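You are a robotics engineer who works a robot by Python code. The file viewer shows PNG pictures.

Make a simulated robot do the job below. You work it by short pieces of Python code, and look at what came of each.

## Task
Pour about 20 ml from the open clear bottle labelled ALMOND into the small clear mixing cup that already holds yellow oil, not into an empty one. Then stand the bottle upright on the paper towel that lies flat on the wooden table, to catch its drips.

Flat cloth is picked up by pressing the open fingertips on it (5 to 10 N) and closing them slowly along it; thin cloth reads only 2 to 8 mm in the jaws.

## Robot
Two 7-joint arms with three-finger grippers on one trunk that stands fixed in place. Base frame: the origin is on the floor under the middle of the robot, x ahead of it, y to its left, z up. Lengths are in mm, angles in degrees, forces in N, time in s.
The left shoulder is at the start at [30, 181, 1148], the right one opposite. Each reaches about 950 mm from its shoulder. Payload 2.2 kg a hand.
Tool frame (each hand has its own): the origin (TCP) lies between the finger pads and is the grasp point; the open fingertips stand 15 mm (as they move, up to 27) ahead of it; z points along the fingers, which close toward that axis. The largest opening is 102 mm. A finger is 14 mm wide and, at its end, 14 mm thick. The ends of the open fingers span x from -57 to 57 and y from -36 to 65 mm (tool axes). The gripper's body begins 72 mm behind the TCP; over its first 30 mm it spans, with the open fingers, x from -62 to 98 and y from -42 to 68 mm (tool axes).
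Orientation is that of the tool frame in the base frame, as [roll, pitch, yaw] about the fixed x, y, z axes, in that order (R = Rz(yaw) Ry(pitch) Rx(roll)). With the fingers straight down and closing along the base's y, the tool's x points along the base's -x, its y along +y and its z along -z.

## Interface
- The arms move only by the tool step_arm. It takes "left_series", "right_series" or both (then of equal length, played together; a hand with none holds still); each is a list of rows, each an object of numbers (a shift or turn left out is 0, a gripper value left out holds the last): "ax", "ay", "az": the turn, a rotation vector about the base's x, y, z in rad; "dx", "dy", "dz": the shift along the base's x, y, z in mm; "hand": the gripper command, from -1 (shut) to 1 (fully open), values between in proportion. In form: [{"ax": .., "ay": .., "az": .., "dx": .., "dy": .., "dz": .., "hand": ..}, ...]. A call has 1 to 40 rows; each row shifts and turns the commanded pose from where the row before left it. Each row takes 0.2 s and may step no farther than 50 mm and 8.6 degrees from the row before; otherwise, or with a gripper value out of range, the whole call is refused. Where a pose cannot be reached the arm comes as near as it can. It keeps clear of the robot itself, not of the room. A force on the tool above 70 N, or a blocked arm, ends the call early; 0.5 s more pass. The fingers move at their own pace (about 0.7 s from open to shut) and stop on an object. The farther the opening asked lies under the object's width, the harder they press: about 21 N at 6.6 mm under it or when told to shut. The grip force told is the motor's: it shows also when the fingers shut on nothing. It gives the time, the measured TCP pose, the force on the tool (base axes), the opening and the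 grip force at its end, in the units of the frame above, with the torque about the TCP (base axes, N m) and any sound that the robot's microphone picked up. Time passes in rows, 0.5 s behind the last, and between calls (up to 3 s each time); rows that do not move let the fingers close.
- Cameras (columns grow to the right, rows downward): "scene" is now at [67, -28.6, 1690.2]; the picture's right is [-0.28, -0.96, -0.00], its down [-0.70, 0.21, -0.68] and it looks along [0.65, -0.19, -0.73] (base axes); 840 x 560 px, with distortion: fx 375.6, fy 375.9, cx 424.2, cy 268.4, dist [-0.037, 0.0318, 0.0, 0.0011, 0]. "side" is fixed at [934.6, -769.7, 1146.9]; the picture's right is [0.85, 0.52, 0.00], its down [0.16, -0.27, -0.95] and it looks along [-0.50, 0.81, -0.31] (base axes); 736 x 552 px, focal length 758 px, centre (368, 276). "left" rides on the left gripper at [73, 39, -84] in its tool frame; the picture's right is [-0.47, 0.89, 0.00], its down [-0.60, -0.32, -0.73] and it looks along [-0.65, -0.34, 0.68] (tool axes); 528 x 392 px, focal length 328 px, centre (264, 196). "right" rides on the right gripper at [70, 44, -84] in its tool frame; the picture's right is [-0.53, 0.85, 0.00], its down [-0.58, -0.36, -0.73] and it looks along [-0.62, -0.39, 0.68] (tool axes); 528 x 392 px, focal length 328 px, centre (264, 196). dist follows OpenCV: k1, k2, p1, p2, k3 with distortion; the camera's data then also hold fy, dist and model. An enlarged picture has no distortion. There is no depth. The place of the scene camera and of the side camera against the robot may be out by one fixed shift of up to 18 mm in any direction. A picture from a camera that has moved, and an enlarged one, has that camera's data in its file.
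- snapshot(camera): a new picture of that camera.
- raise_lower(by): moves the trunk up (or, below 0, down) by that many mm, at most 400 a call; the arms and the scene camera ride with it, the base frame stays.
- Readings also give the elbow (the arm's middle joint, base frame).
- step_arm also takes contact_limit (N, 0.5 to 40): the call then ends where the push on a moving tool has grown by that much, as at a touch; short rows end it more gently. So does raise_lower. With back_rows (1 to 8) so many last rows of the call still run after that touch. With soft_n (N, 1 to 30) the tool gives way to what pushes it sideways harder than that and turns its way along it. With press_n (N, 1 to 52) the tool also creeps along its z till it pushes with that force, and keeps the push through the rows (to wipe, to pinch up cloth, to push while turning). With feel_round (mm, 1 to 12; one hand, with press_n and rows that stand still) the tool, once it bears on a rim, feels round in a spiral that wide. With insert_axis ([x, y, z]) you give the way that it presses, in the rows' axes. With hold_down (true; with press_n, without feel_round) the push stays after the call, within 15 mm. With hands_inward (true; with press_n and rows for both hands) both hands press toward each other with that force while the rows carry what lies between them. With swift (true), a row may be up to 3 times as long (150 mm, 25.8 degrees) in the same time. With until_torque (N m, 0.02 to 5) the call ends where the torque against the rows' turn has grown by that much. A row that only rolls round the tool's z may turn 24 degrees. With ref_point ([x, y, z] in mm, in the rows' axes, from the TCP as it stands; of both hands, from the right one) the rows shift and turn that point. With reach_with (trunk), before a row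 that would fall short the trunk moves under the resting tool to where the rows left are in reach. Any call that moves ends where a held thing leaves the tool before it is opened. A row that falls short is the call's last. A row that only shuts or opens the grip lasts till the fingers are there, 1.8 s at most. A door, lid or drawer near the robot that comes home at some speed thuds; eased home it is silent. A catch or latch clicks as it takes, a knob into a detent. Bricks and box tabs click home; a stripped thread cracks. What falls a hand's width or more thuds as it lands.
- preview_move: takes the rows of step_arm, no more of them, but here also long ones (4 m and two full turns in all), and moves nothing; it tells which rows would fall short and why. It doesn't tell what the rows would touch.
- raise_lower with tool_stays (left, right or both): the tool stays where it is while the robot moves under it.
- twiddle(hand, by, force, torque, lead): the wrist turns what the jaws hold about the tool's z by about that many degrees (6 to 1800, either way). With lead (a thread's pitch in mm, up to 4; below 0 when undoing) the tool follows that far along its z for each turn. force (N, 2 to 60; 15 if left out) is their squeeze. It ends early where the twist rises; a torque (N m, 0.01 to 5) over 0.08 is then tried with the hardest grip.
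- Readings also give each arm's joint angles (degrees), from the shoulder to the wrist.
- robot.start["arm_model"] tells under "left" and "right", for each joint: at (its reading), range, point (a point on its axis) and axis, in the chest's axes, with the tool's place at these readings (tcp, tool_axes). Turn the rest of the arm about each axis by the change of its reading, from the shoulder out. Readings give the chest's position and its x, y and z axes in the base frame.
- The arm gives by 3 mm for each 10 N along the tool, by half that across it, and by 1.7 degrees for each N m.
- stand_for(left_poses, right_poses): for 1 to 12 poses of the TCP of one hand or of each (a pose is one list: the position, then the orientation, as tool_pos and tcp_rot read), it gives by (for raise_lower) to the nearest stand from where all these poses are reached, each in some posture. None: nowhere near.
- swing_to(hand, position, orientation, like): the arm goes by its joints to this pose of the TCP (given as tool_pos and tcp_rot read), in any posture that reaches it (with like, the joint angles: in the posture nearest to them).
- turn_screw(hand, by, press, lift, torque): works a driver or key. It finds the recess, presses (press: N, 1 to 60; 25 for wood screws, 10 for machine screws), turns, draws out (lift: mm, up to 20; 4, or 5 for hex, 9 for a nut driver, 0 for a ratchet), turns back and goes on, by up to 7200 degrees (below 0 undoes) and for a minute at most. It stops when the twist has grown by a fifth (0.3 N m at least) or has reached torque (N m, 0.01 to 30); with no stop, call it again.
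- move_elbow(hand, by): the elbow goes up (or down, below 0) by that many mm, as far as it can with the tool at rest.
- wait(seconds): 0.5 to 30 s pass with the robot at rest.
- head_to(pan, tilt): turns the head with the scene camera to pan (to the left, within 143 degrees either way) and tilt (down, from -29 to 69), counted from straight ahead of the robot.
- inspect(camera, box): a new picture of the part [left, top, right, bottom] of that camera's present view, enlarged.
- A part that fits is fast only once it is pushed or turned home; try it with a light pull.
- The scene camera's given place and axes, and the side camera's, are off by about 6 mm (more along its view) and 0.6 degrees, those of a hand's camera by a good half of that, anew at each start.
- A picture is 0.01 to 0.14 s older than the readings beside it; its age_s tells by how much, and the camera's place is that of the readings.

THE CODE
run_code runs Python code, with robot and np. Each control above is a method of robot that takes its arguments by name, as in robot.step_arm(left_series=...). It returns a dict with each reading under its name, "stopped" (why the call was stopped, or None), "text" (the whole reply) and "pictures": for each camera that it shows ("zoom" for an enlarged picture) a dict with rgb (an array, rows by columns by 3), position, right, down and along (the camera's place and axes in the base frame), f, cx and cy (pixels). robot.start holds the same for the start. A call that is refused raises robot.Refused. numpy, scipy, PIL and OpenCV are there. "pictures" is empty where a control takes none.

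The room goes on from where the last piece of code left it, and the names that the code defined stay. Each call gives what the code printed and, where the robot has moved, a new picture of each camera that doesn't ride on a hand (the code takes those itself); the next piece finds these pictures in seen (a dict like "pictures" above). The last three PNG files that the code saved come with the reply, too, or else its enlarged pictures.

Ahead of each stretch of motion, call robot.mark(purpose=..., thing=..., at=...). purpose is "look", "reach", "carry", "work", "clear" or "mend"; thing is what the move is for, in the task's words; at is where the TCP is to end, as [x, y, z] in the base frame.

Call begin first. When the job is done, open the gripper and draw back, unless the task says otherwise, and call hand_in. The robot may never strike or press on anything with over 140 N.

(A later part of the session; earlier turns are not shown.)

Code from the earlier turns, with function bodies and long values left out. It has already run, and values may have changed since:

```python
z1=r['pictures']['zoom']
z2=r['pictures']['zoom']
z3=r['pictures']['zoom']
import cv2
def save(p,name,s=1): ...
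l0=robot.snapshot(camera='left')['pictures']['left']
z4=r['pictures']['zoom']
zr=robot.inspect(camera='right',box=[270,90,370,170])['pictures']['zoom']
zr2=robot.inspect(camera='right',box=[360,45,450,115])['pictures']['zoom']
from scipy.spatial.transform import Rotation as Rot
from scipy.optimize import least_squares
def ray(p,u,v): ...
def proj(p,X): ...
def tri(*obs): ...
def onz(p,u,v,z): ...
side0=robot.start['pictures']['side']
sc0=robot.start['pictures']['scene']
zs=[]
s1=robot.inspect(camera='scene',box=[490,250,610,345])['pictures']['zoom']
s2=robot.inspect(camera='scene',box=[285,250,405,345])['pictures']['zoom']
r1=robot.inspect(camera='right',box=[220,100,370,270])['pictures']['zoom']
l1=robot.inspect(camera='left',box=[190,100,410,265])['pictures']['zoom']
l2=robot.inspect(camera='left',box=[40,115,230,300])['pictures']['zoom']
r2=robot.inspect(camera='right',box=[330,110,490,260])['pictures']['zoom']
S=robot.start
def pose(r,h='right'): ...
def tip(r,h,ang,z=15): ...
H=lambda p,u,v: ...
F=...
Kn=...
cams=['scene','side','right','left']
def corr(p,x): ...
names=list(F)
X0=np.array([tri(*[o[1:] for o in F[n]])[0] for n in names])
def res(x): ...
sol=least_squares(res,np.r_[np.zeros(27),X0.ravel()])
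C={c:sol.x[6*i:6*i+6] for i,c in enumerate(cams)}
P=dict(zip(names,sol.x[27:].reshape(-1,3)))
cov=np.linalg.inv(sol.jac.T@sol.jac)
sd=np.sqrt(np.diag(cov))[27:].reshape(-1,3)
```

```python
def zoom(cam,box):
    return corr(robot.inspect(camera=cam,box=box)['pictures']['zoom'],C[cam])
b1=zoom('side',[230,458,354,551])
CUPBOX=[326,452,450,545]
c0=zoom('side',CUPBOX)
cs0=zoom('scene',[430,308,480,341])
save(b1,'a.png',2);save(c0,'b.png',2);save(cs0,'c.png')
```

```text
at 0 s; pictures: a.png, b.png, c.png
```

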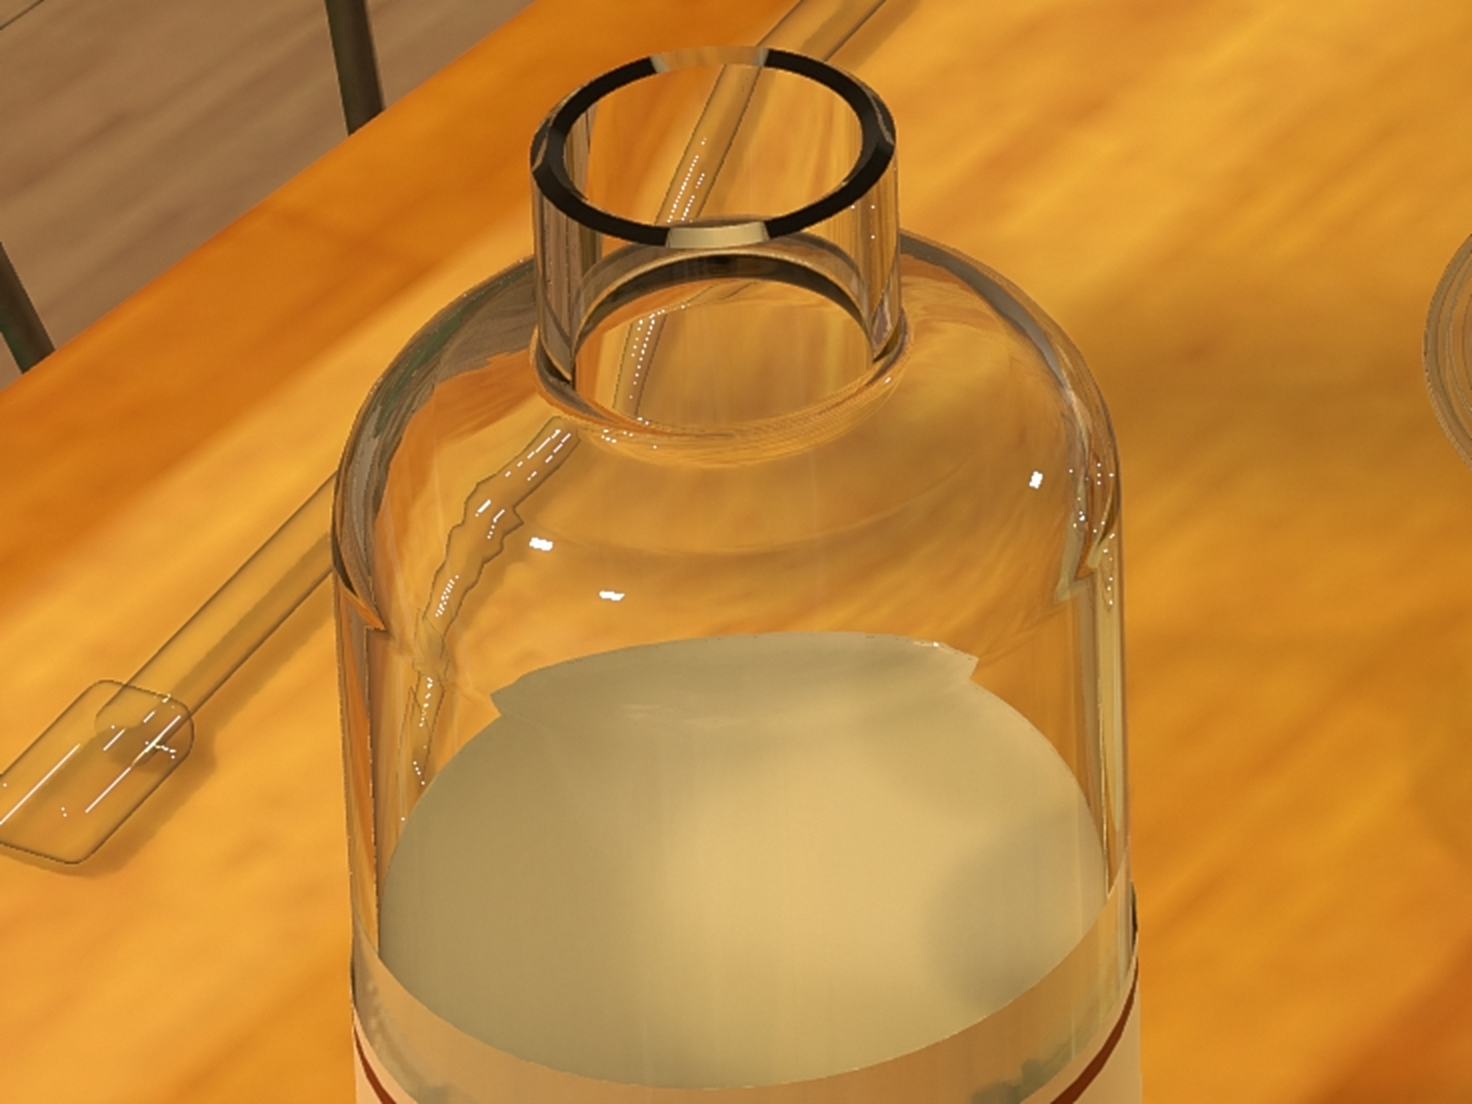

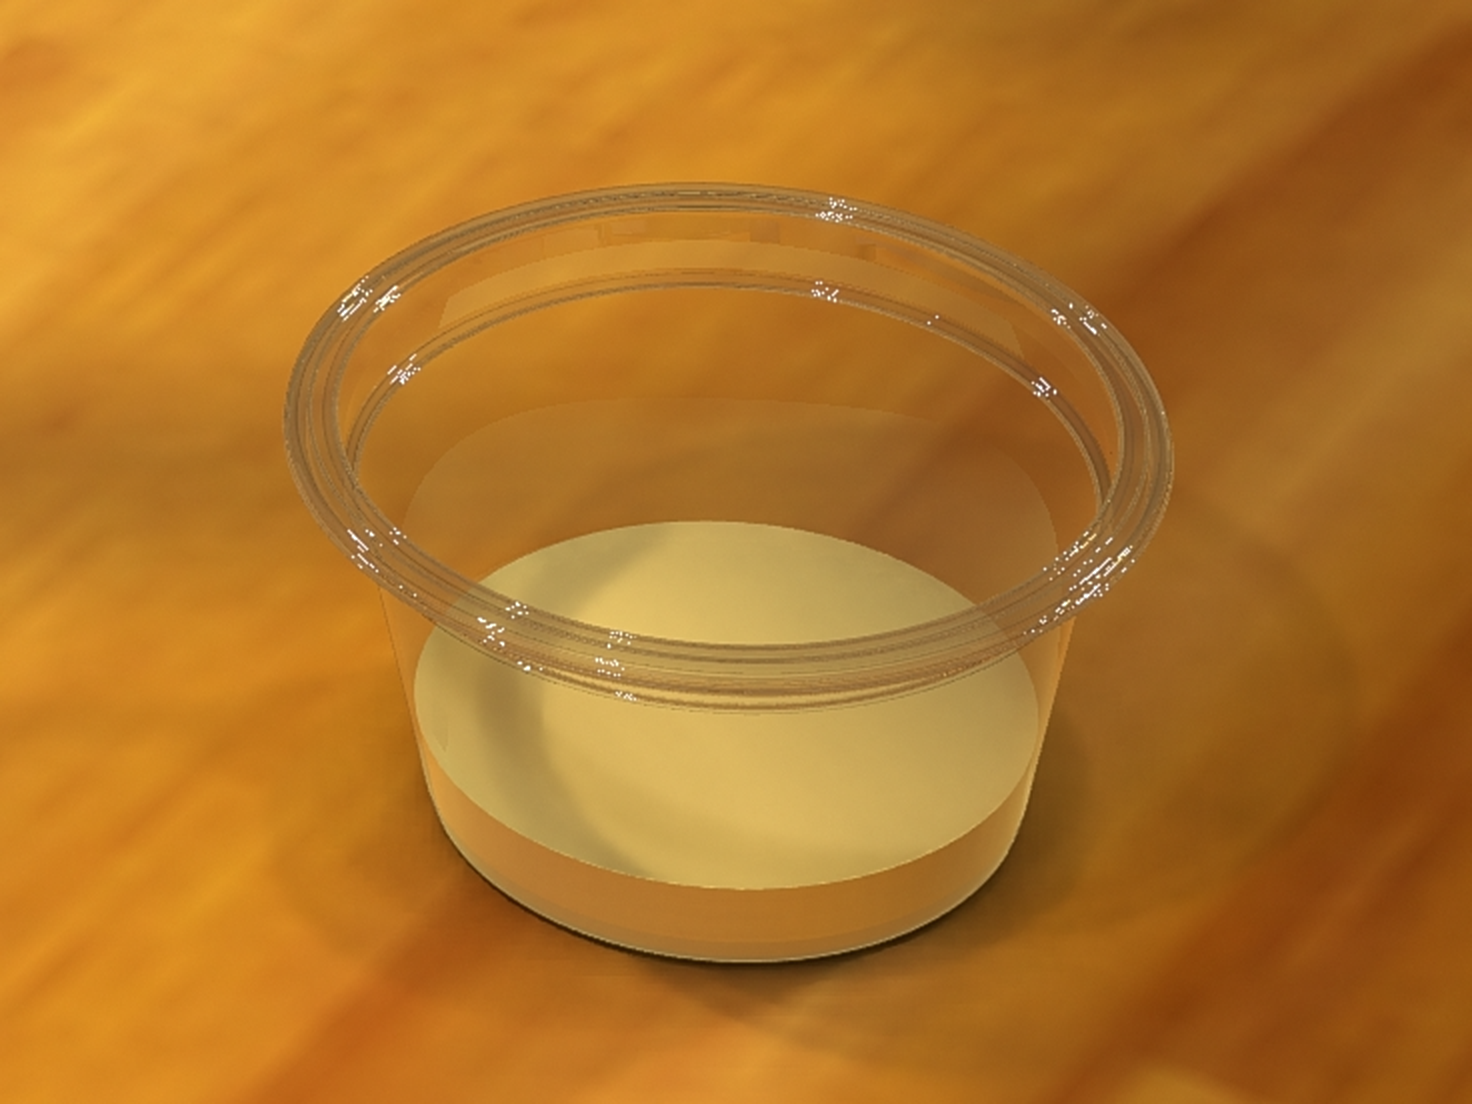

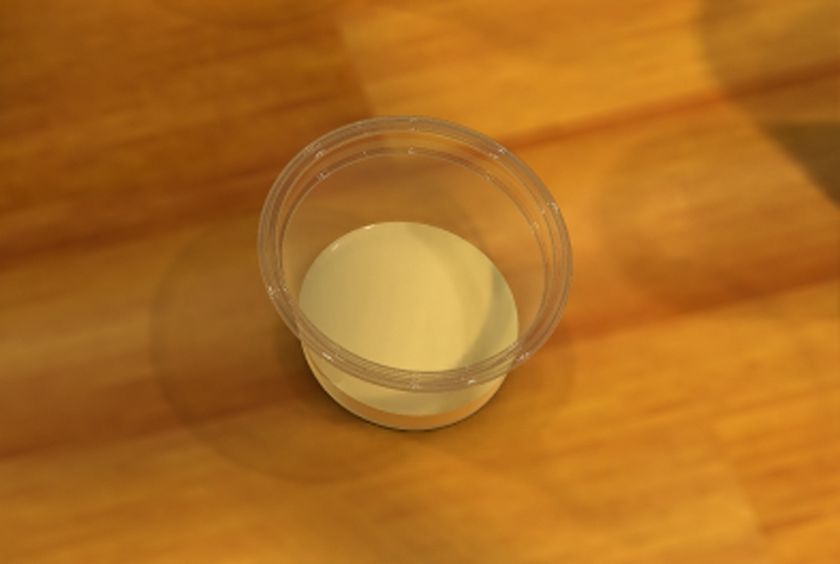

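```python
def hit(p,u,v,z):
    o,d=ray(p,u,v);return o+d*(z-o[2])/d[2]
def circ_z(p,pts,z,s=2):
    Q=np.array([hit(p,u/s,v/s,z)[:2] for u,v in pts])
    f=least_squares(lambda x:np.linalg.norm(Q-x[:2],axis=1)-x[2],np.r_[Q.mean(0),20]);return f.x,np.abs(f.fun).max()
def circ_xy(p,pts,xy,z0,s=2):
    f=least_squares(lambda x:[np.linalg.norm(hit(p,u/s,v/s,x[0])[:2]-xy)-x[1] for u,v in pts],[z0,20]);return f.x,np.abs(f.fun).max()
m,e=circ_z(b1,[(531,155),(897,138),(712,46),(717,248),(600,228),(830,70)],863.2);print('mouth outer',m,e);BXY=m[:2]
print('mouth inner',circ_z(b1,[(564,150),(863,138),(712,63),(716,222)],863.2))
print('neck base',circ_xy(b1,[(531,355),(908,337),(720,464),(600,440),(850,425)],BXY,848))
print('oil bottle',circ_xy(b1,[(379,930),(1108,880),(720,1088),(500,1054),(1000,1010),(440,765),(1050,750)],BXY,812))
print('oil bottle front',circ_xy(b1,[(357,915),(380,965),(1128,850),(1108,900),(720,1088),(500,1054),(1000,1010)],BXY,812))
def raydist(p,u,v,xy):
    o,d=ray(p,u,v);t=(xy-o[:2])@d[:2]/(d[:2]@d[:2]);Q=o+t*d;return np.linalg.norm(Q[:2]-xy).round(2),Q[2].round(1)
sil=[(348,900),(340,720),(332,560),(335,490),(352,430),(385,372),(440,312),(500,270),(1130,850),(1125,650),(1121,490),(1108,410),(1080,355),(1030,300),(970,258),(910,232)]
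for u,v in sil:print((u,v),raydist(b1,u/2,v/2,BXY))
o_,e=circ_z(c0,[(414,692),(1038,715),(715,521),(740,889),(550,851),(920,852),(540,553),(900,563)],758.9);print('cup oil',o_,e);CXY=o_[:2]
print('rim out',circ_xy(c0,[(284,420),(1174,455),(710,182),(750,713)],CXY,780))
print('rim in',circ_xy(c0,[(338,415),(1118,440),(710,212),(750,644)],CXY,780))
print('step',circ_xy(c0,[(356,480),(1100,500),(710,287),(500,325),(950,338)],CXY,775))
print('base',circ_xy(c0,[(445,830),(1012,845),(740,962),(560,925),(900,932)],CXY,751))
for u,v in [(381,595),(400,665),(425,775),(1076,615),(1055,700),(1030,795)]:print(raydist(c0,u/2,v/2,CXY))
z4c=corr(z4,C['scene']);zrc=corr(zr,C['right'])
print('bottle base',circ_xy(z4c,[(296,415),(320,462),(392,490),(460,470)],BXY,751,1),circ_xy(zrc,[(350,180),(400,115),(500,75),(590,100)],BXY,751))
print('oil',circ_xy(zrc,[(383,430),(450,352),(560,320),(660,360),(685,410)],BXY,812))
# shoulder profile fit (elliptic arc)
def prof(x,z):
    R,z0,z1=x;t=np.clip((z-z0)/(z1-z0),0,1);return np.where(z>z1,-50,10.9+(R-10.9)*np.sqrt(1-t*t))
def rs(x):
    out=[]
    for u,v in sil:
        zz=np.linspace(800,x[2],3000);o,d=ray(b1,u/2,v/2);Q=o+np.outer((zz-o[2])/d[2],d)
        out.append(np.min(np.linalg.norm(Q[:,:2]-BXY,axis=1)-prof(x,zz)))
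    return out
f=least_squares(rs,[24,835,848]);print(f.x,f.fun)
sc=corr(sc0,C['scene']);sdc=corr(side0,C['side'])
print('table edge',[onz(sdc,u,v,750) for u,v in[(150,550),(350,403),(538,265)]],onz(corr(s1,C['scene']),735,503,750))
z3c=corr(z3,C['scene']);print('towel',[onz(z3c,u,v,751) for u,v in[(216,277),(457,213),(470,350),(202,429)]],'rod',onz(z3c,700,389,752),onz(z3c,803,347,752))
```

```text
mouth outer [ 649.67 -401.95   10.3 ] 0.379072370858184
mouth inner (array([ 649.42, -401.59,    8.4 ]), np.float64(0.1442989752087449))
neck base (array([849.51,  10.84]), np.float64(0.25444767523041456))
oil bottle (array([814.68,  21.08]), np.float64(0.764940799552253))
oil bottle front (array([816.54,  22.92]), np.float64(0.1414261555289329))
(348, 900) (np.float64(22.94), np.float64(814.9))
(340, 720) (np.float64(22.84), np.float64(827.3))
(332, 560) (np.float64(22.81), np.float64(838.1))
(335, 490) (np.float64(22.42), np.float64(842.8))
(352, 430) (np.float64(21.27), np.float64(846.6))
(385, 372) (np.float64(19.23), np.float64(850.2))
(440, 312) (np.float64(15.94), np.float64(853.8))
(500, 270) (np.float64(12.43), np.float64(856.2))
(1130, 850) (np.float64(22.94), np.float64(814.3))
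(1125, 650) (np.float64(22.9), np.float64(828.2))
(1121, 490) (np.float64(22.87), np.float64(839.1))
(1108, 410) (np.float64(22.22), np.float64(844.5))
(1080, 355) (np.float64(20.67), np.float64(848.3))
(1030, 300) (np.float64(17.86), np.float64(852.0))
(970, 258) (np.float64(14.47), np.float64(854.9))
(910, 232) (np.float64(11.06), np.float64(856.8))
cup oil [ 655.34 -279.8    21.83] 0.645804589931732
rim out (array([780.89,  31.96]), np.float64(0.5555878169857742))
rim in (array([782.13,  27.01]), np.float64(0.6558706130666039))
step (array([775.76,  26.45]), np.float64(0.41560336675435394))
base (array([752.87,  21.51]), np.float64(0.46775691846606904))
(np.float64(24.5), np.float64(767.9))
(np.float64(23.17), np.float64(762.0))
(np.float64(21.41), np.float64(752.7))
(np.float64(24.99), np.float64(767.3))
(np.float64(23.63), np.float64(760.1))
(np.float64(21.99), np.float64(752.0))
bottle base (array([751.96,  22.22]), np.float64(0.6727323433175236)) (array([753.88,  22.78]), np.float64(0.298781346035522))
oil (array([815.63,  21.64]), np.float64(0.7348831117568899))
[ 22.88 839.08 849.54] [ 0.06 -0.04 -0.07 -0.1  -0.07 -0.08 -0.02  0.01  0.06  0.02 -0.01  0.11  0.1   0.01  0.02 -0.01]
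table edge [array([ 513. , -413.7,  750. ]), array([ 513.4, -119.1,  750. ]), array([514.7, 487.5, 750. ])] [ 511.8 -698.7  750. ]
towel [array([820.8, 245.2, 751. ]), array([837.8, -34. , 751. ]), array([648.6, -16.4, 751. ]), array([632.8, 260.3, 751. ])] rod [ 536.9 -238.9  752. ] [ 553.8 -361.8  752. ]
at 0 s; pictures: none, as the robot has not moved
```

```python
TZ=750.7;MZ=863.2
def rin(h,Ri=21.2):  # h below mouth
    z=MZ-h;t=np.clip((z-839.1)/(847.9-839.1),0,1)
    return np.where(z>847.9,8.4,8.4+(Ri-8.4)*np.sqrt(1-t*t))
hh=np.arange(0.05,109,0.1)
def vol(th,Ri=21.2,head=0):
    r=rin(hh,Ri);t=np.radians(th);s=-8.4+hh/np.tan(t)+head/np.sin(t);q=np.clip(s/r,-1,1)
    return np.sum(r*r*(np.pi/2+np.arcsin(q)+q*np.sqrt(1-q*q)))*0.1/1000
V0=np.pi*21.2**2*(109-(MZ-816.5))/1000
print('V0',V0);print([(t,round(V0-vol(t),1)) for t in range(64,86,1)])
AM=S['arm_model']['right'];CP=np.array(S['chest position']);CA=np.array(S['chest axes']).T
def fk(q,AM=AM,CP=CP):
    R=np.eye(3);t=np.zeros(3);pts=[]
    for a,a0,p,ax in zip(q,AM['at'],AM['point'],AM['axis']):
        p=np.array(p);pts.append(CP+CA@(R@p+t));Rj=Rot.from_rotvec(np.radians(a-a0)*np.array(ax)/np.linalg.norm(ax)).as_matrix()
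        t=t+R@(p-Rj@p);R=R@Rj
    return CP+CA@(R@np.array(AM['tcp'])+t),CA@R@np.array(AM['tool_axes']).T,np.array(pts)
lo,hi=np.array(AM['range']).T
def ik(p,R,q0,w=0.02):
    def f(q):
        a,B,_=fk(q);return np.r_[a-p,300*Rot.from_matrix(B@R.T).as_rotvec(),w*(q-q0)]
    s=least_squares(f,np.clip(q0,lo+1,hi-1),bounds=(lo,hi));return s.x,np.linalg.norm(s.fun[:6])
Rz=lambda a:Rot.from_euler('z',a,degrees=True).as_matrix()
Ry=lambda a:Rot.from_euler('y',a,degrees=True).as_matrix()
Rx=lambda a:Rot.from_euler('x',a,degrees=True).as_matrix()
Rh=np.array([[0,0,1],[0,-1,0],[1,0,0]],float).T
def Rg(yaw,pitch=12,tilt=0): return Rz(yaw)@Rx(-tilt)@Ry(pitch)@Rh@Rz(-60)
YAW=-12
R1=Rg(YAW);print([ (a,R1@np.array([np.cos(np.radians(a)),np.sin(np.radians(a)),0])) for a in(90,210,330)])
fw=Rz(YAW)[:,0];lf=Rz(YAW)[:,1]
G=np.r_[BXY,803.0]-10*lf
PRE=np.r_[BXY,826]-13*lf-65*fw
def rows(poses,p,R,hands=None):
    out=[]
    for i,(a,B) in enumerate(poses):
        d=a-p;w=Rot.from_matrix(B@R.T).as_rotvec()
        row=dict(dx=float(d[0]),dy=float(d[1]),dz=float(d[2]),ax=float(w[0]),ay=float(w[1]),az=float(w[2]))
        if hands is not None and hands[i] is not None: row['hand']=float(hands[i])
        out.append(row);p,R=a,B
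    return out
def sl(A,B,t): return Rot.from_rotvec(t*Rot.from_matrix(B@A.T).as_rotvec()).as_matrix()@A
def ease(t,a=0.2):
    t=float(np.clip(t,0,1));v=1/(1-a)
    return v*t*t/(2*a) if t<a else (1-v*(1-t)**2/(2*a) if t>1-a else v*(t-a/2))
def mx(rs): return max(np.linalg.norm([r['dx'],r['dy'],r['dz']]) for r in rs),max(np.degrees(np.linalg.norm([r['ax'],r['ay'],r['az']])) for r in rs)
p0,R0=pose(S);q=np.array(S['right_joint angles'])
N=26;ctrl=PRE-50*fw+[0,0,50];path=[]
for i in range(1,N+1):
    t=ease(i/N);path.append(((1-t)**2*p0+2*t*(1-t)*(0.5*ctrl+0.25*(p0+PRE))+t*t*PRE,sl(R0,R1,t)))
rs_=rows(path,p0,R0);print(mx(rs_))
for a,B in path:
    q,e=ik(a,B,q);print(a,B[:,2],q,round(e,1),fk(q)[2][3])
print(robot.preview_move(right_series=rs_)['text'])
```

```text
V0 87.96494615889134
[(64, np.float64(-29.1)), (65, np.float64(-27.9)), (66, np.float64(-26.6)), (67, np.float64(-25.2)), (68, np.float64(-23.6)), (69, np.float64(-21.9)), (70, np.float64(-20.0)), (71, np.float64(-18.0)), (72, np.float64(-15.7)), (73, np.float64(-13.1)), (74, np.float64(-10.2)), (75, np.float64(-6.9)), (76, np.float64(-3.3)), (77, np.float64(0.6)), (78, np.float64(4.6)), (79, np.float64(8.7)), (80, np.float64(12.9)), (81, np.float64(17.2)), (82, np.float64(21.5)), (83, np.float64(25.8)), (84, np.float64(30.2)), (85, np.float64(34.5))]
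[(90, array([ 0.07, -0.53,  0.85])), (210, array([-0.28, -0.45, -0.85])), (330, array([ 0.21,  0.98, -0.  ]))]
(np.float64(18.45580036435438), np.float64(6.883908315776741))
[ 441.86 -360.44 1106.58] [ 0.    0.01 -1.  ] [ 14.44   3.21  12.24 100.94 -22.04  60.26  -3.51] 0.0 [ 125.03 -326.3  1475.23]
[ 444.13 -361.14 1101.43] [ 0.02  0.02 -1.  ] [ 15.31   3.37  12.48 100.99 -20.81  58.84  -3.32] 0.0 [ 126.32 -327.83 1473.98]
[ 447.91 -362.31 1092.92] [ 0.04  0.05 -1.  ] [ 16.74   3.65  12.9  101.09 -18.69  56.47  -3.12] 0.0 [ 128.47 -330.47 1471.82]
[ 453.15 -363.92 1081.18] [ 0.08  0.09 -0.99] [ 18.71   4.05  13.52 101.27 -15.54  53.14  -3.07] 0.0 [ 131.47 -334.31 1468.59]
[ 459.82 -365.96 1066.36] [ 0.13  0.14 -0.98] [ 21.18   4.6   14.38 101.54 -11.1   48.87  -3.5 ] 0.0 [ 135.38 -339.49 1464.08]
[ 467.4  -368.27 1049.69] [ 0.19  0.19 -0.96] [ 23.92   5.29  15.46 101.88  -5.29  44.03  -4.83] 0.0 [ 140.03 -345.79 1458.28]
[ 474.91 -370.54 1033.38] [ 0.25  0.23 -0.94] [ 26.55   6.05  16.72 102.19   1.58  39.35  -7.3 ] 0.0 [ 144.89 -352.47 1451.68]
[ 482.31 -372.77 1017.49] [ 0.32  0.27 -0.91] [ 29.03   6.8   18.27 102.35   9.83  35.02 -11.25] 0.0 [ 149.97 -359.41 1444.1 ]
[ 489.62 -374.95 1002.02] [ 0.38  0.29 -0.88] [ 31.35   7.43  20.43 102.14  19.84  31.28 -17.01] 0.0 [ 155.15 -366.4  1435.23]
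[ 496.82 -377.08  986.97] [ 0.45  0.31 -0.84] [ 33.49   7.64  23.7  101.2   31.75  28.48 -24.7 ] 0.0 [ 160.14 -372.95 1424.61]
[ 503.91 -379.17  972.35] [ 0.52  0.32 -0.79] [ 35.43   7.2   28.53  99.16  45.08  26.96 -33.73] 0.0 [ 164.46 -378.39 1411.79]
[ 510.91 -381.21  958.15] [ 0.58  0.32 -0.75] [ 37.15   6.22  34.7   96.06  58.67  26.8  -42.89] 0.0 [ 167.89 -382.23 1396.74]
[ 517.8  -383.2   944.36] [ 0.64  0.31 -0.7 ] [ 38.64   5.16  41.32  92.39  71.52  27.79 -51.13] 0.0 [ 170.72 -384.63 1380.05]
[ 524.59 -385.14  931.  ] [ 0.7   0.29 -0.65] [ 39.88   4.47  47.58  88.68  83.24  29.63 -58.05] 0.0 [ 173.53 -386.09 1362.47]
[ 531.28 -387.04  918.06] [ 0.76  0.27 -0.6 ] [ 40.86   4.41  53.06  85.19  93.82  32.12 -63.65] 0.0 [ 176.83 -387.04 1344.53]
[ 537.86 -388.89  905.54] [ 0.81  0.23 -0.54] [ 41.56   5.04  57.66  82.01 103.37  35.13 -68.02] 0.0 [ 180.93 -387.71 1326.52]
[ 544.34 -390.7   893.44] [ 0.85  0.19 -0.49] [ 41.98   6.34  61.41  79.11 112.02  38.55 -71.25] 0.0 [ 185.97 -388.05 1308.52]
[ 550.72 -392.46  881.77] [ 0.89  0.14 -0.44] [ 42.1    8.23  64.42  76.41 119.89  42.29 -73.44] 0.0 [ 191.98 -387.9  1290.54]
[ 556.99 -394.17  870.51] [ 0.92  0.09 -0.39] [ 41.92  10.61  66.81  73.81 127.11  46.24 -74.66] 0.0 [ 198.89 -386.97 1272.59]
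[ 563.17 -395.84  859.68] [ 0.94  0.03 -0.34] [ 41.44  13.41  68.68  71.21 133.85  50.28 -74.99] 0.0 [ 206.61 -385.   1254.74]
[ 569.21 -397.45  849.31] [ 0.95 -0.03 -0.3 ] [ 40.66  16.51  70.09  68.58 140.23  54.29 -74.55] 0.0 [ 214.98 -381.77 1237.17]
[ 574.38 -398.82  840.64] [ 0.96 -0.09 -0.26] [ 39.75  19.41  71.    66.23 145.61  57.67 -73.61] 0.0 [ 222.7  -377.81 1222.2 ]
[ 578.35 -399.85  834.11] [ 0.96 -0.14 -0.24] [ 38.9   21.76  71.51  64.35 149.74  60.18 -72.57] 0.0 [ 228.94 -373.96 1210.84]
[ 581.16 -400.58  829.57] [ 0.96 -0.18 -0.22] [ 38.22  23.48  71.78  62.98 152.69  61.89 -71.67] 0.0 [ 233.48 -370.79 1202.91]
[ 582.83 -401.01  826.89] [ 0.96 -0.2  -0.21] [ 37.78  24.53  71.9   62.15 154.46  62.88 -71.08] 0.0 [ 236.24 -368.72 1198.24]
[ 583.38 -401.15  826.  ] [ 0.96 -0.2  -0.21] [ 37.63  24.88  71.93  61.87 155.05  63.21 -70.87] 0.0 [ 237.16 -368.01 1196.69]
every row is in reach
at 0 s; pictures: scene, side
```

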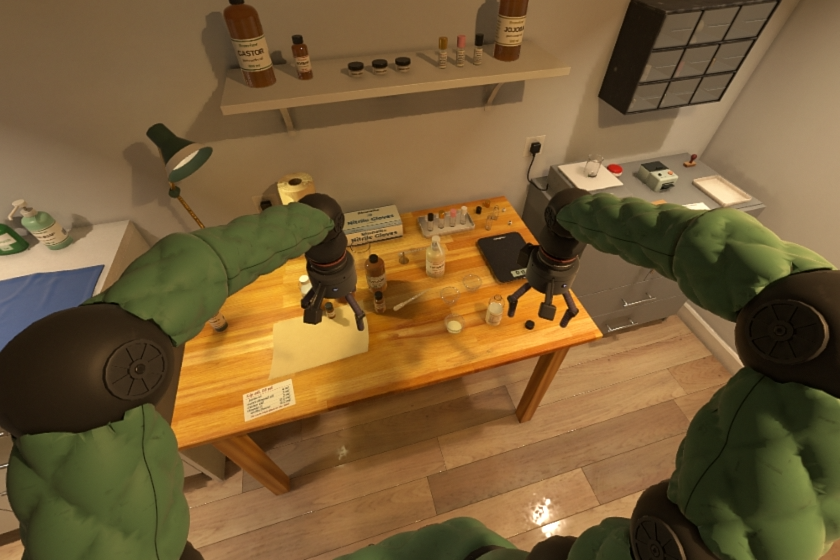

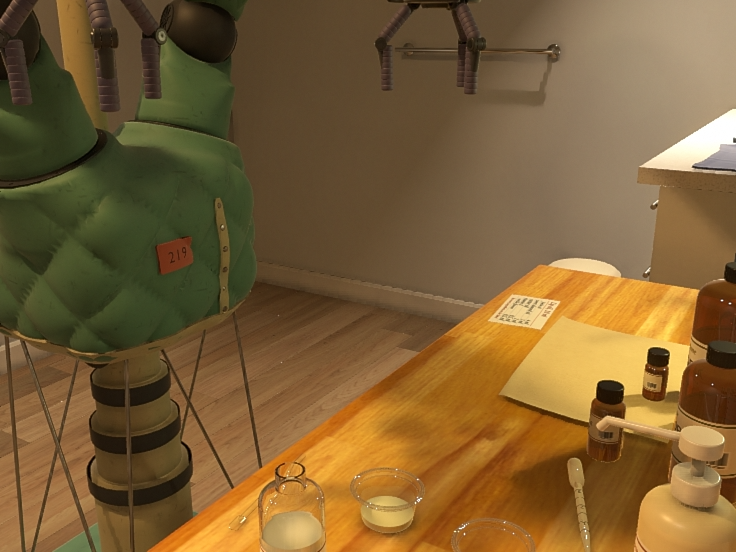

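```python
PRE=np.r_[BXY,868]-14*lf-105*fw
qp,e=ik(PRE,R1,np.array([38,22,65,75,-25,-60,109.]));print(PRE,qp,e)
q0=np.array(S['right_joint angles'])
for t in np.linspace(0,1,11):
    a,B,pts=fk(q0+t*(qp-q0));print(round(t,1),a,B[:,2],pts[5],pts[3])
q=qp
LIP=np.r_[CXY,810]-8*lf
def pourpose(th,lip=LIP):
    T=Rz(YAW)@Rx(-th)@Rz(-YAW);return lip+T@(G-(np.r_[BXY,MZ]+10.3*lf)),T@R1
for nm,(a,B) in [('G',(G,R1)),('p40',pourpose(40,LIP+[0,-30,50])),('p82',pourpose(82)),('mid',(np.array([680,-120,850]),Rg(5))),('pl',(np.array([715,75,804]),Rg(25)))]:
    q,e=ik(a,B,q);pts=fk(q)[2];print(nm,a,q,round(e,2),pts[3],pts[4],pts[5])
print(robot.stand_for(right_poses=[list(a)+list(Rot.from_matrix(B).as_euler('xyz',degrees=True)) for a,B in[(PRE,R1),(G,R1),pourpose(82),(np.array([715.,75,804]),Rg(25))]])['text'])
```

```text
[ 544.05 -393.82  868.  ] [ 38.72  16.58  67.86  79.22 -25.17 -67.88 107.16] 0.0011581429386290027
0.0 [ 438.49 -359.23 1111.35] [ 0. -0. -1.] [ 438.12 -359.17 1339.85] [ 120.51 -324.98 1477.18]
0.1 [ 477.55 -365.71 1069.89] [ 0.13  0.   -0.99] [ 446.75 -366.08 1296.31] [ 143.28 -331.18 1462.42]
0.2 [ 511.57 -371.66 1031.22] [ 0.27  0.   -0.96] [ 450.72 -372.2  1251.47] [ 163.77 -337.92 1444.82]
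0.3 [ 539.94 -376.97  995.84] [ 0.39  0.   -0.92] [ 449.97 -377.12 1205.89] [ 181.65 -344.95 1424.68]
0.4 [ 562.1  -381.6   964.22] [ 0.51 -0.01 -0.86] [ 444.51 -380.44 1160.14] [ 196.66 -352.   1402.35]
0.5 [ 577.57 -385.53  936.74] [ 0.63 -0.02 -0.78] [ 434.45 -381.76 1114.84] [ 208.63 -358.78 1378.23]
0.6 [ 585.96 -388.79  913.7 ] [ 0.73 -0.04 -0.69] [ 420.01 -380.73 1070.57] [ 217.42 -365.01 1352.73]
0.7 [ 586.96 -391.35  895.29] [ 0.81 -0.06 -0.58] [ 401.46 -377.01 1027.95] [ 222.99 -370.4  1326.28]
0.8 [ 580.36 -393.15  881.57] [ 0.88 -0.1  -0.46] [ 379.21 -370.35  987.55] [ 225.38 -374.67 1299.34]
0.9 [ 566.05 -394.06  872.52] [ 0.93 -0.15 -0.34] [ 353.69 -360.54  949.92] [ 224.68 -377.58 1272.36]
1.0 [ 544.05 -393.82  868.  ] [ 0.96 -0.2  -0.21] [ 325.43 -347.43  915.6 ] [ 221.06 -378.91 1245.78]
G [ 647.59 -411.73  803.  ] [ 34.66  40.8   56.15  58.15 -22.42 -59.46 109.55] 0.0 [ 280.85 -371.17 1165.14] [ 347.56 -385.51 1070.17] [ 428.96 -365.34  850.61]
p40 [ 642.4  -370.69  826.93] [ 27.08  37.26  61.63  60.8   -5.89 -67.78  62.58] 0.01 [ 291.54 -334.45 1179.77] [ 357.49 -335.02 1083.21] [ 430.12 -294.39  863.4 ]
p82 [ 640.7  -348.7   821.72] [ 24.21  44.02  63.08  55.17  -1.12 -78.69  19.78] 0.0 [ 302.84 -310.66 1146.64] [ 366.6  -305.37 1048.76] [ 431.85 -256.23  828.38]
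mid [ 680 -120  850] [  6.27  40.22  59.76  64.35  -7.54 -61.47 101.56] 0.01 [ 328.11 -236.79 1205.39] [ 394.21 -210.57 1112.55] [ 457.36 -139.55  897.59]
pl [715  75 804] [ -5.95  64.12  47.56  48.05 -16.79 -50.72 106.83] 0.01 [ 357.83 -141.3  1138.23] [ 431.42 -102.99 1055.82] [512.48 -19.52 851.6 ]
by: 0.0
at 0 s; pictures: scene, side
```

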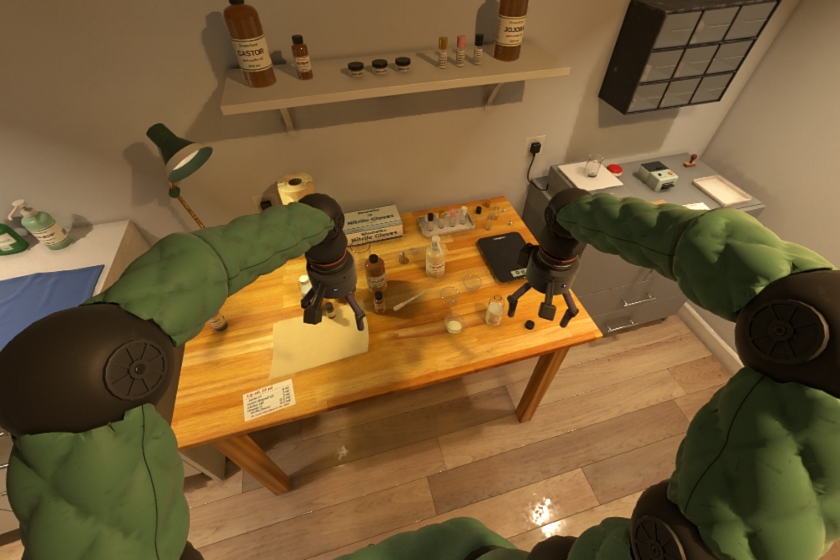

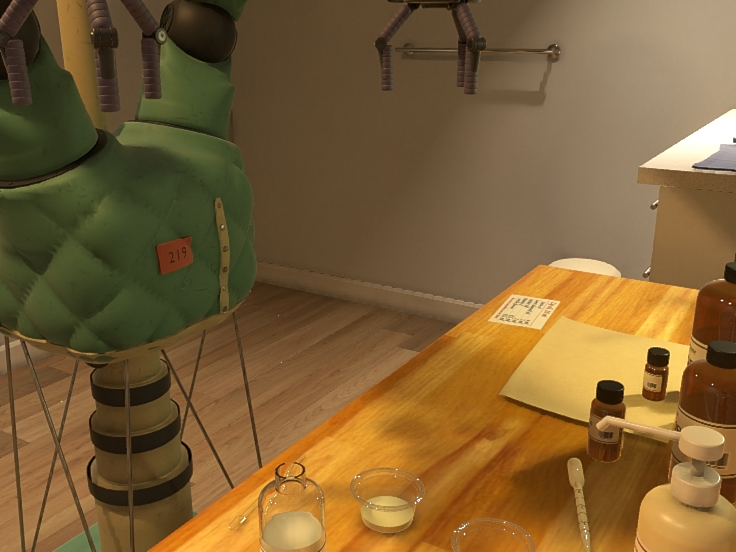

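```python
def show(r):
    print({k:r.get(k) for k in('stopped','time_s','right_tool_pos','right_tcp_rot','right_force','right_moment','right_width','right_grasp_force','right_joint angles','right_elbow','chest position','left_tool_pos')})
    for l in r['text'].split('\n'):
        if not l.startswith(('left_','right_','chest','trunk','head','time_s')):print('>>',l)
robot.mark(purpose='reach',thing='open clear bottle labelled ALMOND',at=[float(v) for v in G])
r=robot.swing_to(hand='right',position=[float(v) for v in PRE],orientation=[float(v) for v in Rot.from_matrix(R1).as_euler('xyz',degrees=True)],like=[float(v) for v in qp])
show(r);p,R=pose(r);print(p-PRE,np.degrees(Rot.from_matrix(R@R1.T).as_rotvec()))
h1=robot.snapshot(camera='right')['pictures']['right'];save(h1,'a.png',2)
```

```text
{'stopped': None, 'time_s': 5.0, 'right_tool_pos': [543.3, -393.5, 867.4], 'right_tcp_rot': [104.0, -29.3, 71.0], 'right_force': [-0.5, 0.7, 0.3], 'right_moment': [0.01, 0.01, 0.0], 'right_width': 99.5, 'right_grasp_force': 0.1, 'right_joint angles': [38.5, 16.8, 65.9, 81.7, -24.8, -68.5, 106.8], 'right_elbow': [219.2, -382.1, 1250.4], 'chest position': [3.8, -1.4, 1146.1], 'left_tool_pos': [546.8, 15.6, 1098.2]}
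[-0.75  0.32 -0.6 ] [ 0.08  0.17 -0.05]
at 5 s; pictures: scene, side, a.png
```

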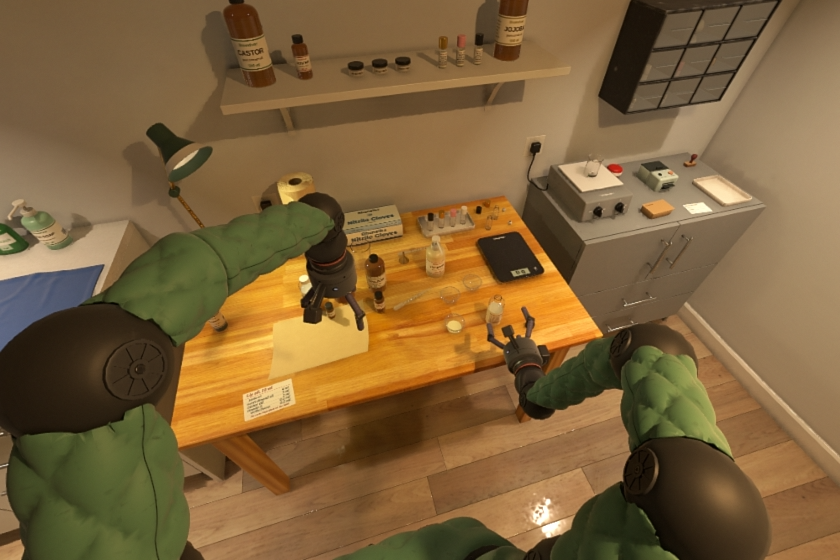

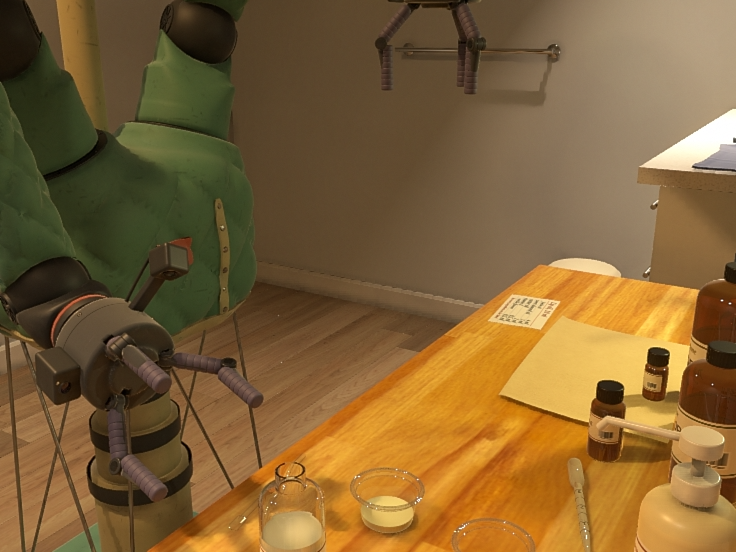

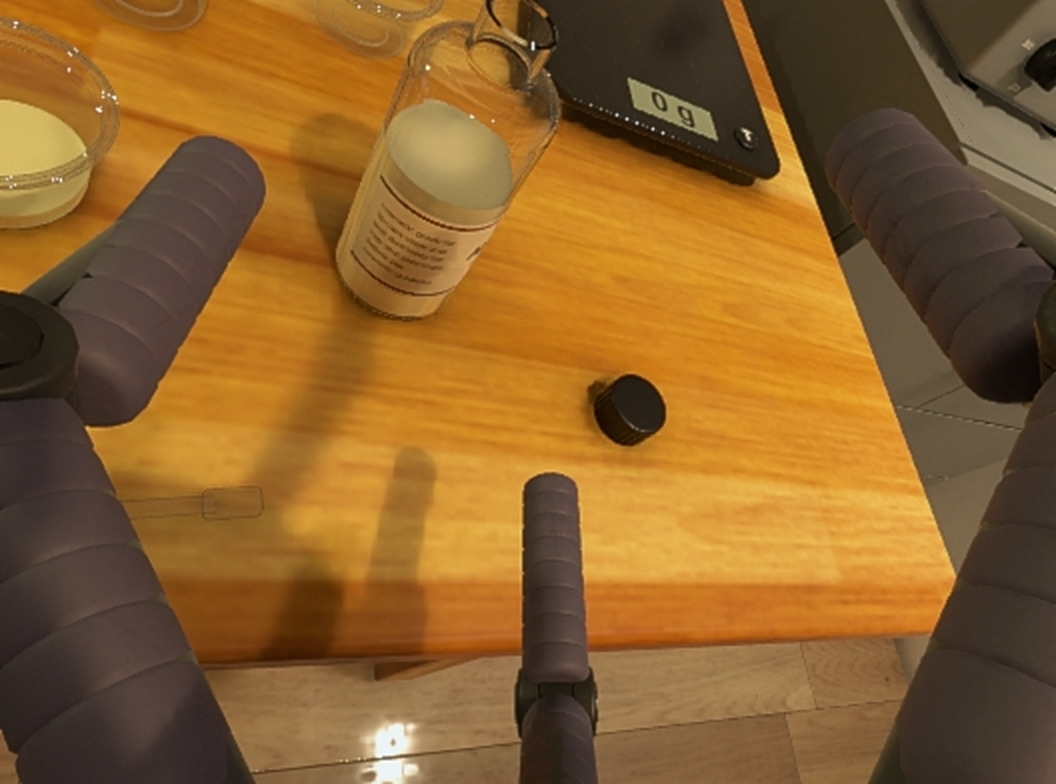

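```python
CRt=np.r_[R0.T@C['right'][:3],R0.T@C['right'][3:]]
def hcorr(pic,R): return corr(pic,np.r_[R@CRt[:3],R@CRt[3:]])
def ring(c,rad,R=np.eye(3),n=48):
    a=np.linspace(0,2*np.pi,n,endpoint=False);return c+rad*(np.outer(np.cos(a),R[:,0])+np.outer(np.sin(a),R[:,1]))
def overlay(pic,sets,name,s=2):
    im=cv2.resize(pic['rgb'],None,fx=s,fy=s,interpolation=cv2.INTER_CUBIC)
    for X in sets:
        for u,v in proj(pic,X)*s-0.5:
            if abs(u)<1e4 and abs(v)<1e4:cv2.circle(im,(int(round(u)),int(round(v))),1,(0,255,255),-1)
    save(im,name)
bot=[ring(np.r_[BXY,TZ+1.5],22.9),ring(np.r_[BXY,816.5],22.9),ring(np.r_[BXY,MZ],10.3),ring(np.r_[CXY,781],32),ring(np.r_[CXY,758.9],22)]
hz=hcorr(robot.inspect(camera='right',box=[130,0,350,165])['pictures']['zoom'],R)
overlay(hz,bot+[P['d1'],P['d2'],P['d3']],'a.png')
sz=zoom('side',[20,300,356,552]);overlay(sz,bot+[ring(tip(r,'right',a),7,R,16) for a in(90,210,330)],'b.png')
```

```text
at 5 s; pictures: a.png, b.png
```

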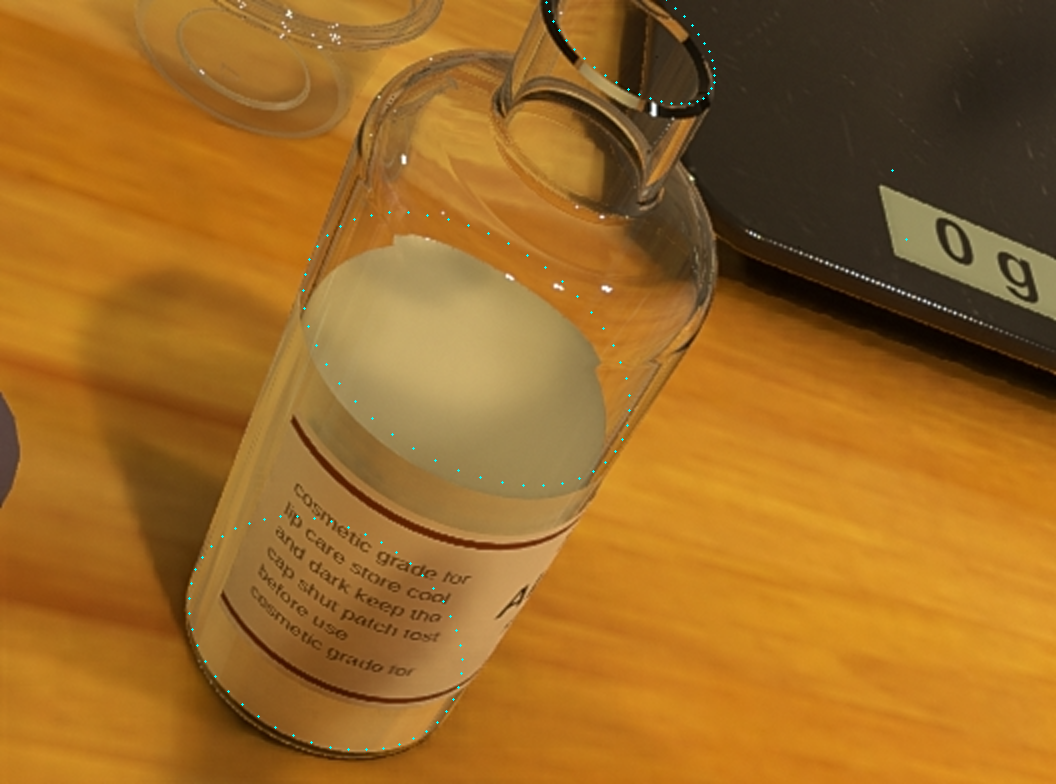

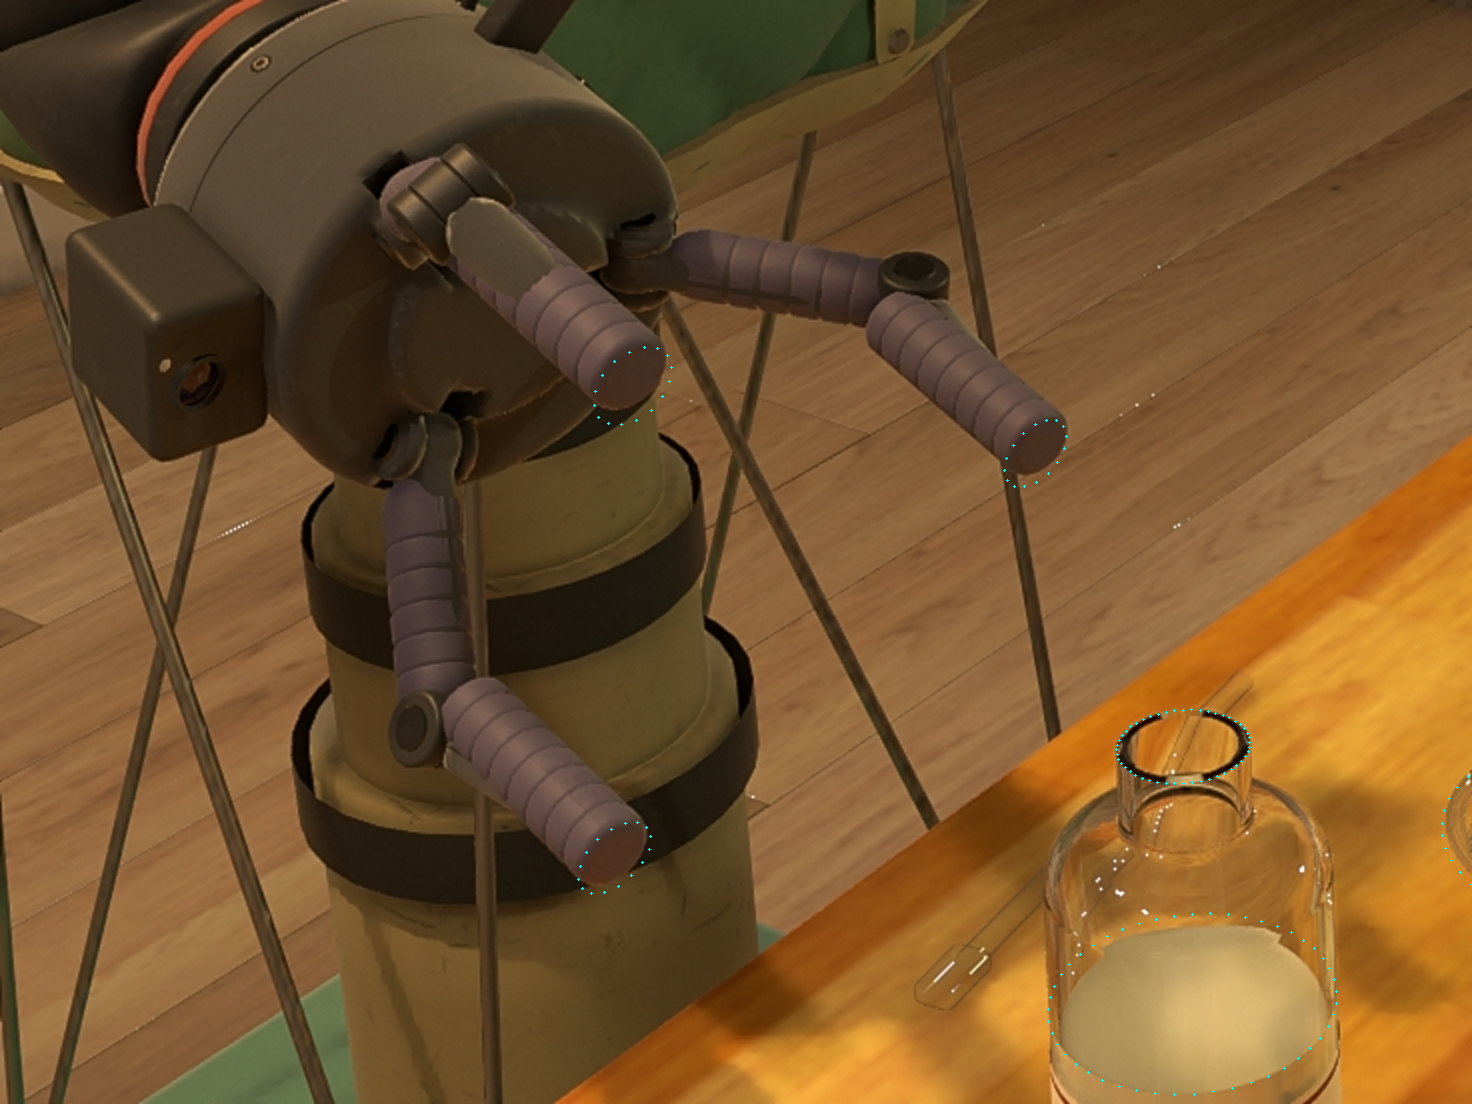

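```python
DZ=-1.3
G=np.r_[BXY,801.7]-10*lf
def bez(Ps,t):
    Ps=[np.array(a,float) for a in Ps]
    while len(Ps)>1:Ps=[(1-t)*a+t*b for a,b in zip(Ps,Ps[1:])]
    return Ps[0]
GE=G-1.2*lf+[0,0,2.3]
p,R=pose(r);N=12;path=[];hands=[]
for i in range(1,N+1):
    t=ease(i/N,0.35)
    path.append((bez([p,np.r_[BXY,822]-13*lf-55*fw,GE],t),sl(R,R1,t)));hands.append(1-0.45*t*t)
rs_=rows(path,p,R,hands);print(mx(rs_),[(round(a[2]-(((h+1)*25.5+7)*0.85+11.5),1)) for (a,_),h in zip(path,hands)])
r=robot.step_arm(right_series=rs_);show(r);cmd=path[-1]
p,R=pose(r);print(p-GE,np.degrees(Rot.from_matrix(R@R1.T).as_rotvec()))
save(robot.snapshot(camera='right')['pictures']['right'],'a.png',2)
save(zoom('side',[140,380,370,552]),'b.png');save(zoom('scene',[445,280,545,347]),'c.png')
```

```text
(np.float64(16.302480473088444), np.float64(0.024556146857851062)) [np.float64(805.2), np.float64(801.2), np.float64(794.8), np.float64(786.6), np.float64(778.0), np.float64(770.5), np.float64(764.2), np.float64(759.2), np.float64(755.9), np.float64(754.1), np.float64(753.2), np.float64(753.0)]
{'stopped': None, 'time_s': 8.1, 'right_tool_pos': [647.9, -413.4, 804.5], 'right_tcp_rot': [103.9, -29.5, 71.2], 'right_force': [0.3, -0.3, 0.6], 'right_moment': [0.01, 0.0, -0.02], 'right_width': 76.4, 'right_grasp_force': 0.1, 'right_joint angles': [34.7, 39.8, 55.9, 59.6, -22.5, -59.7, 109.7], 'right_elbow': [278.6, -370.9, 1169.9], 'chest position': [4.2, -1.5, 1146.1], 'left_tool_pos': [546.8, 15.6, 1098.3]}
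>> right joints allow a turn about the tool's z of: [60.0, -290.0]
[ 0.56 -0.49  0.5 ] [0.24 0.02 0.1 ]
at 8 s; pictures: scene, side, a.png, b.png, c.png
```

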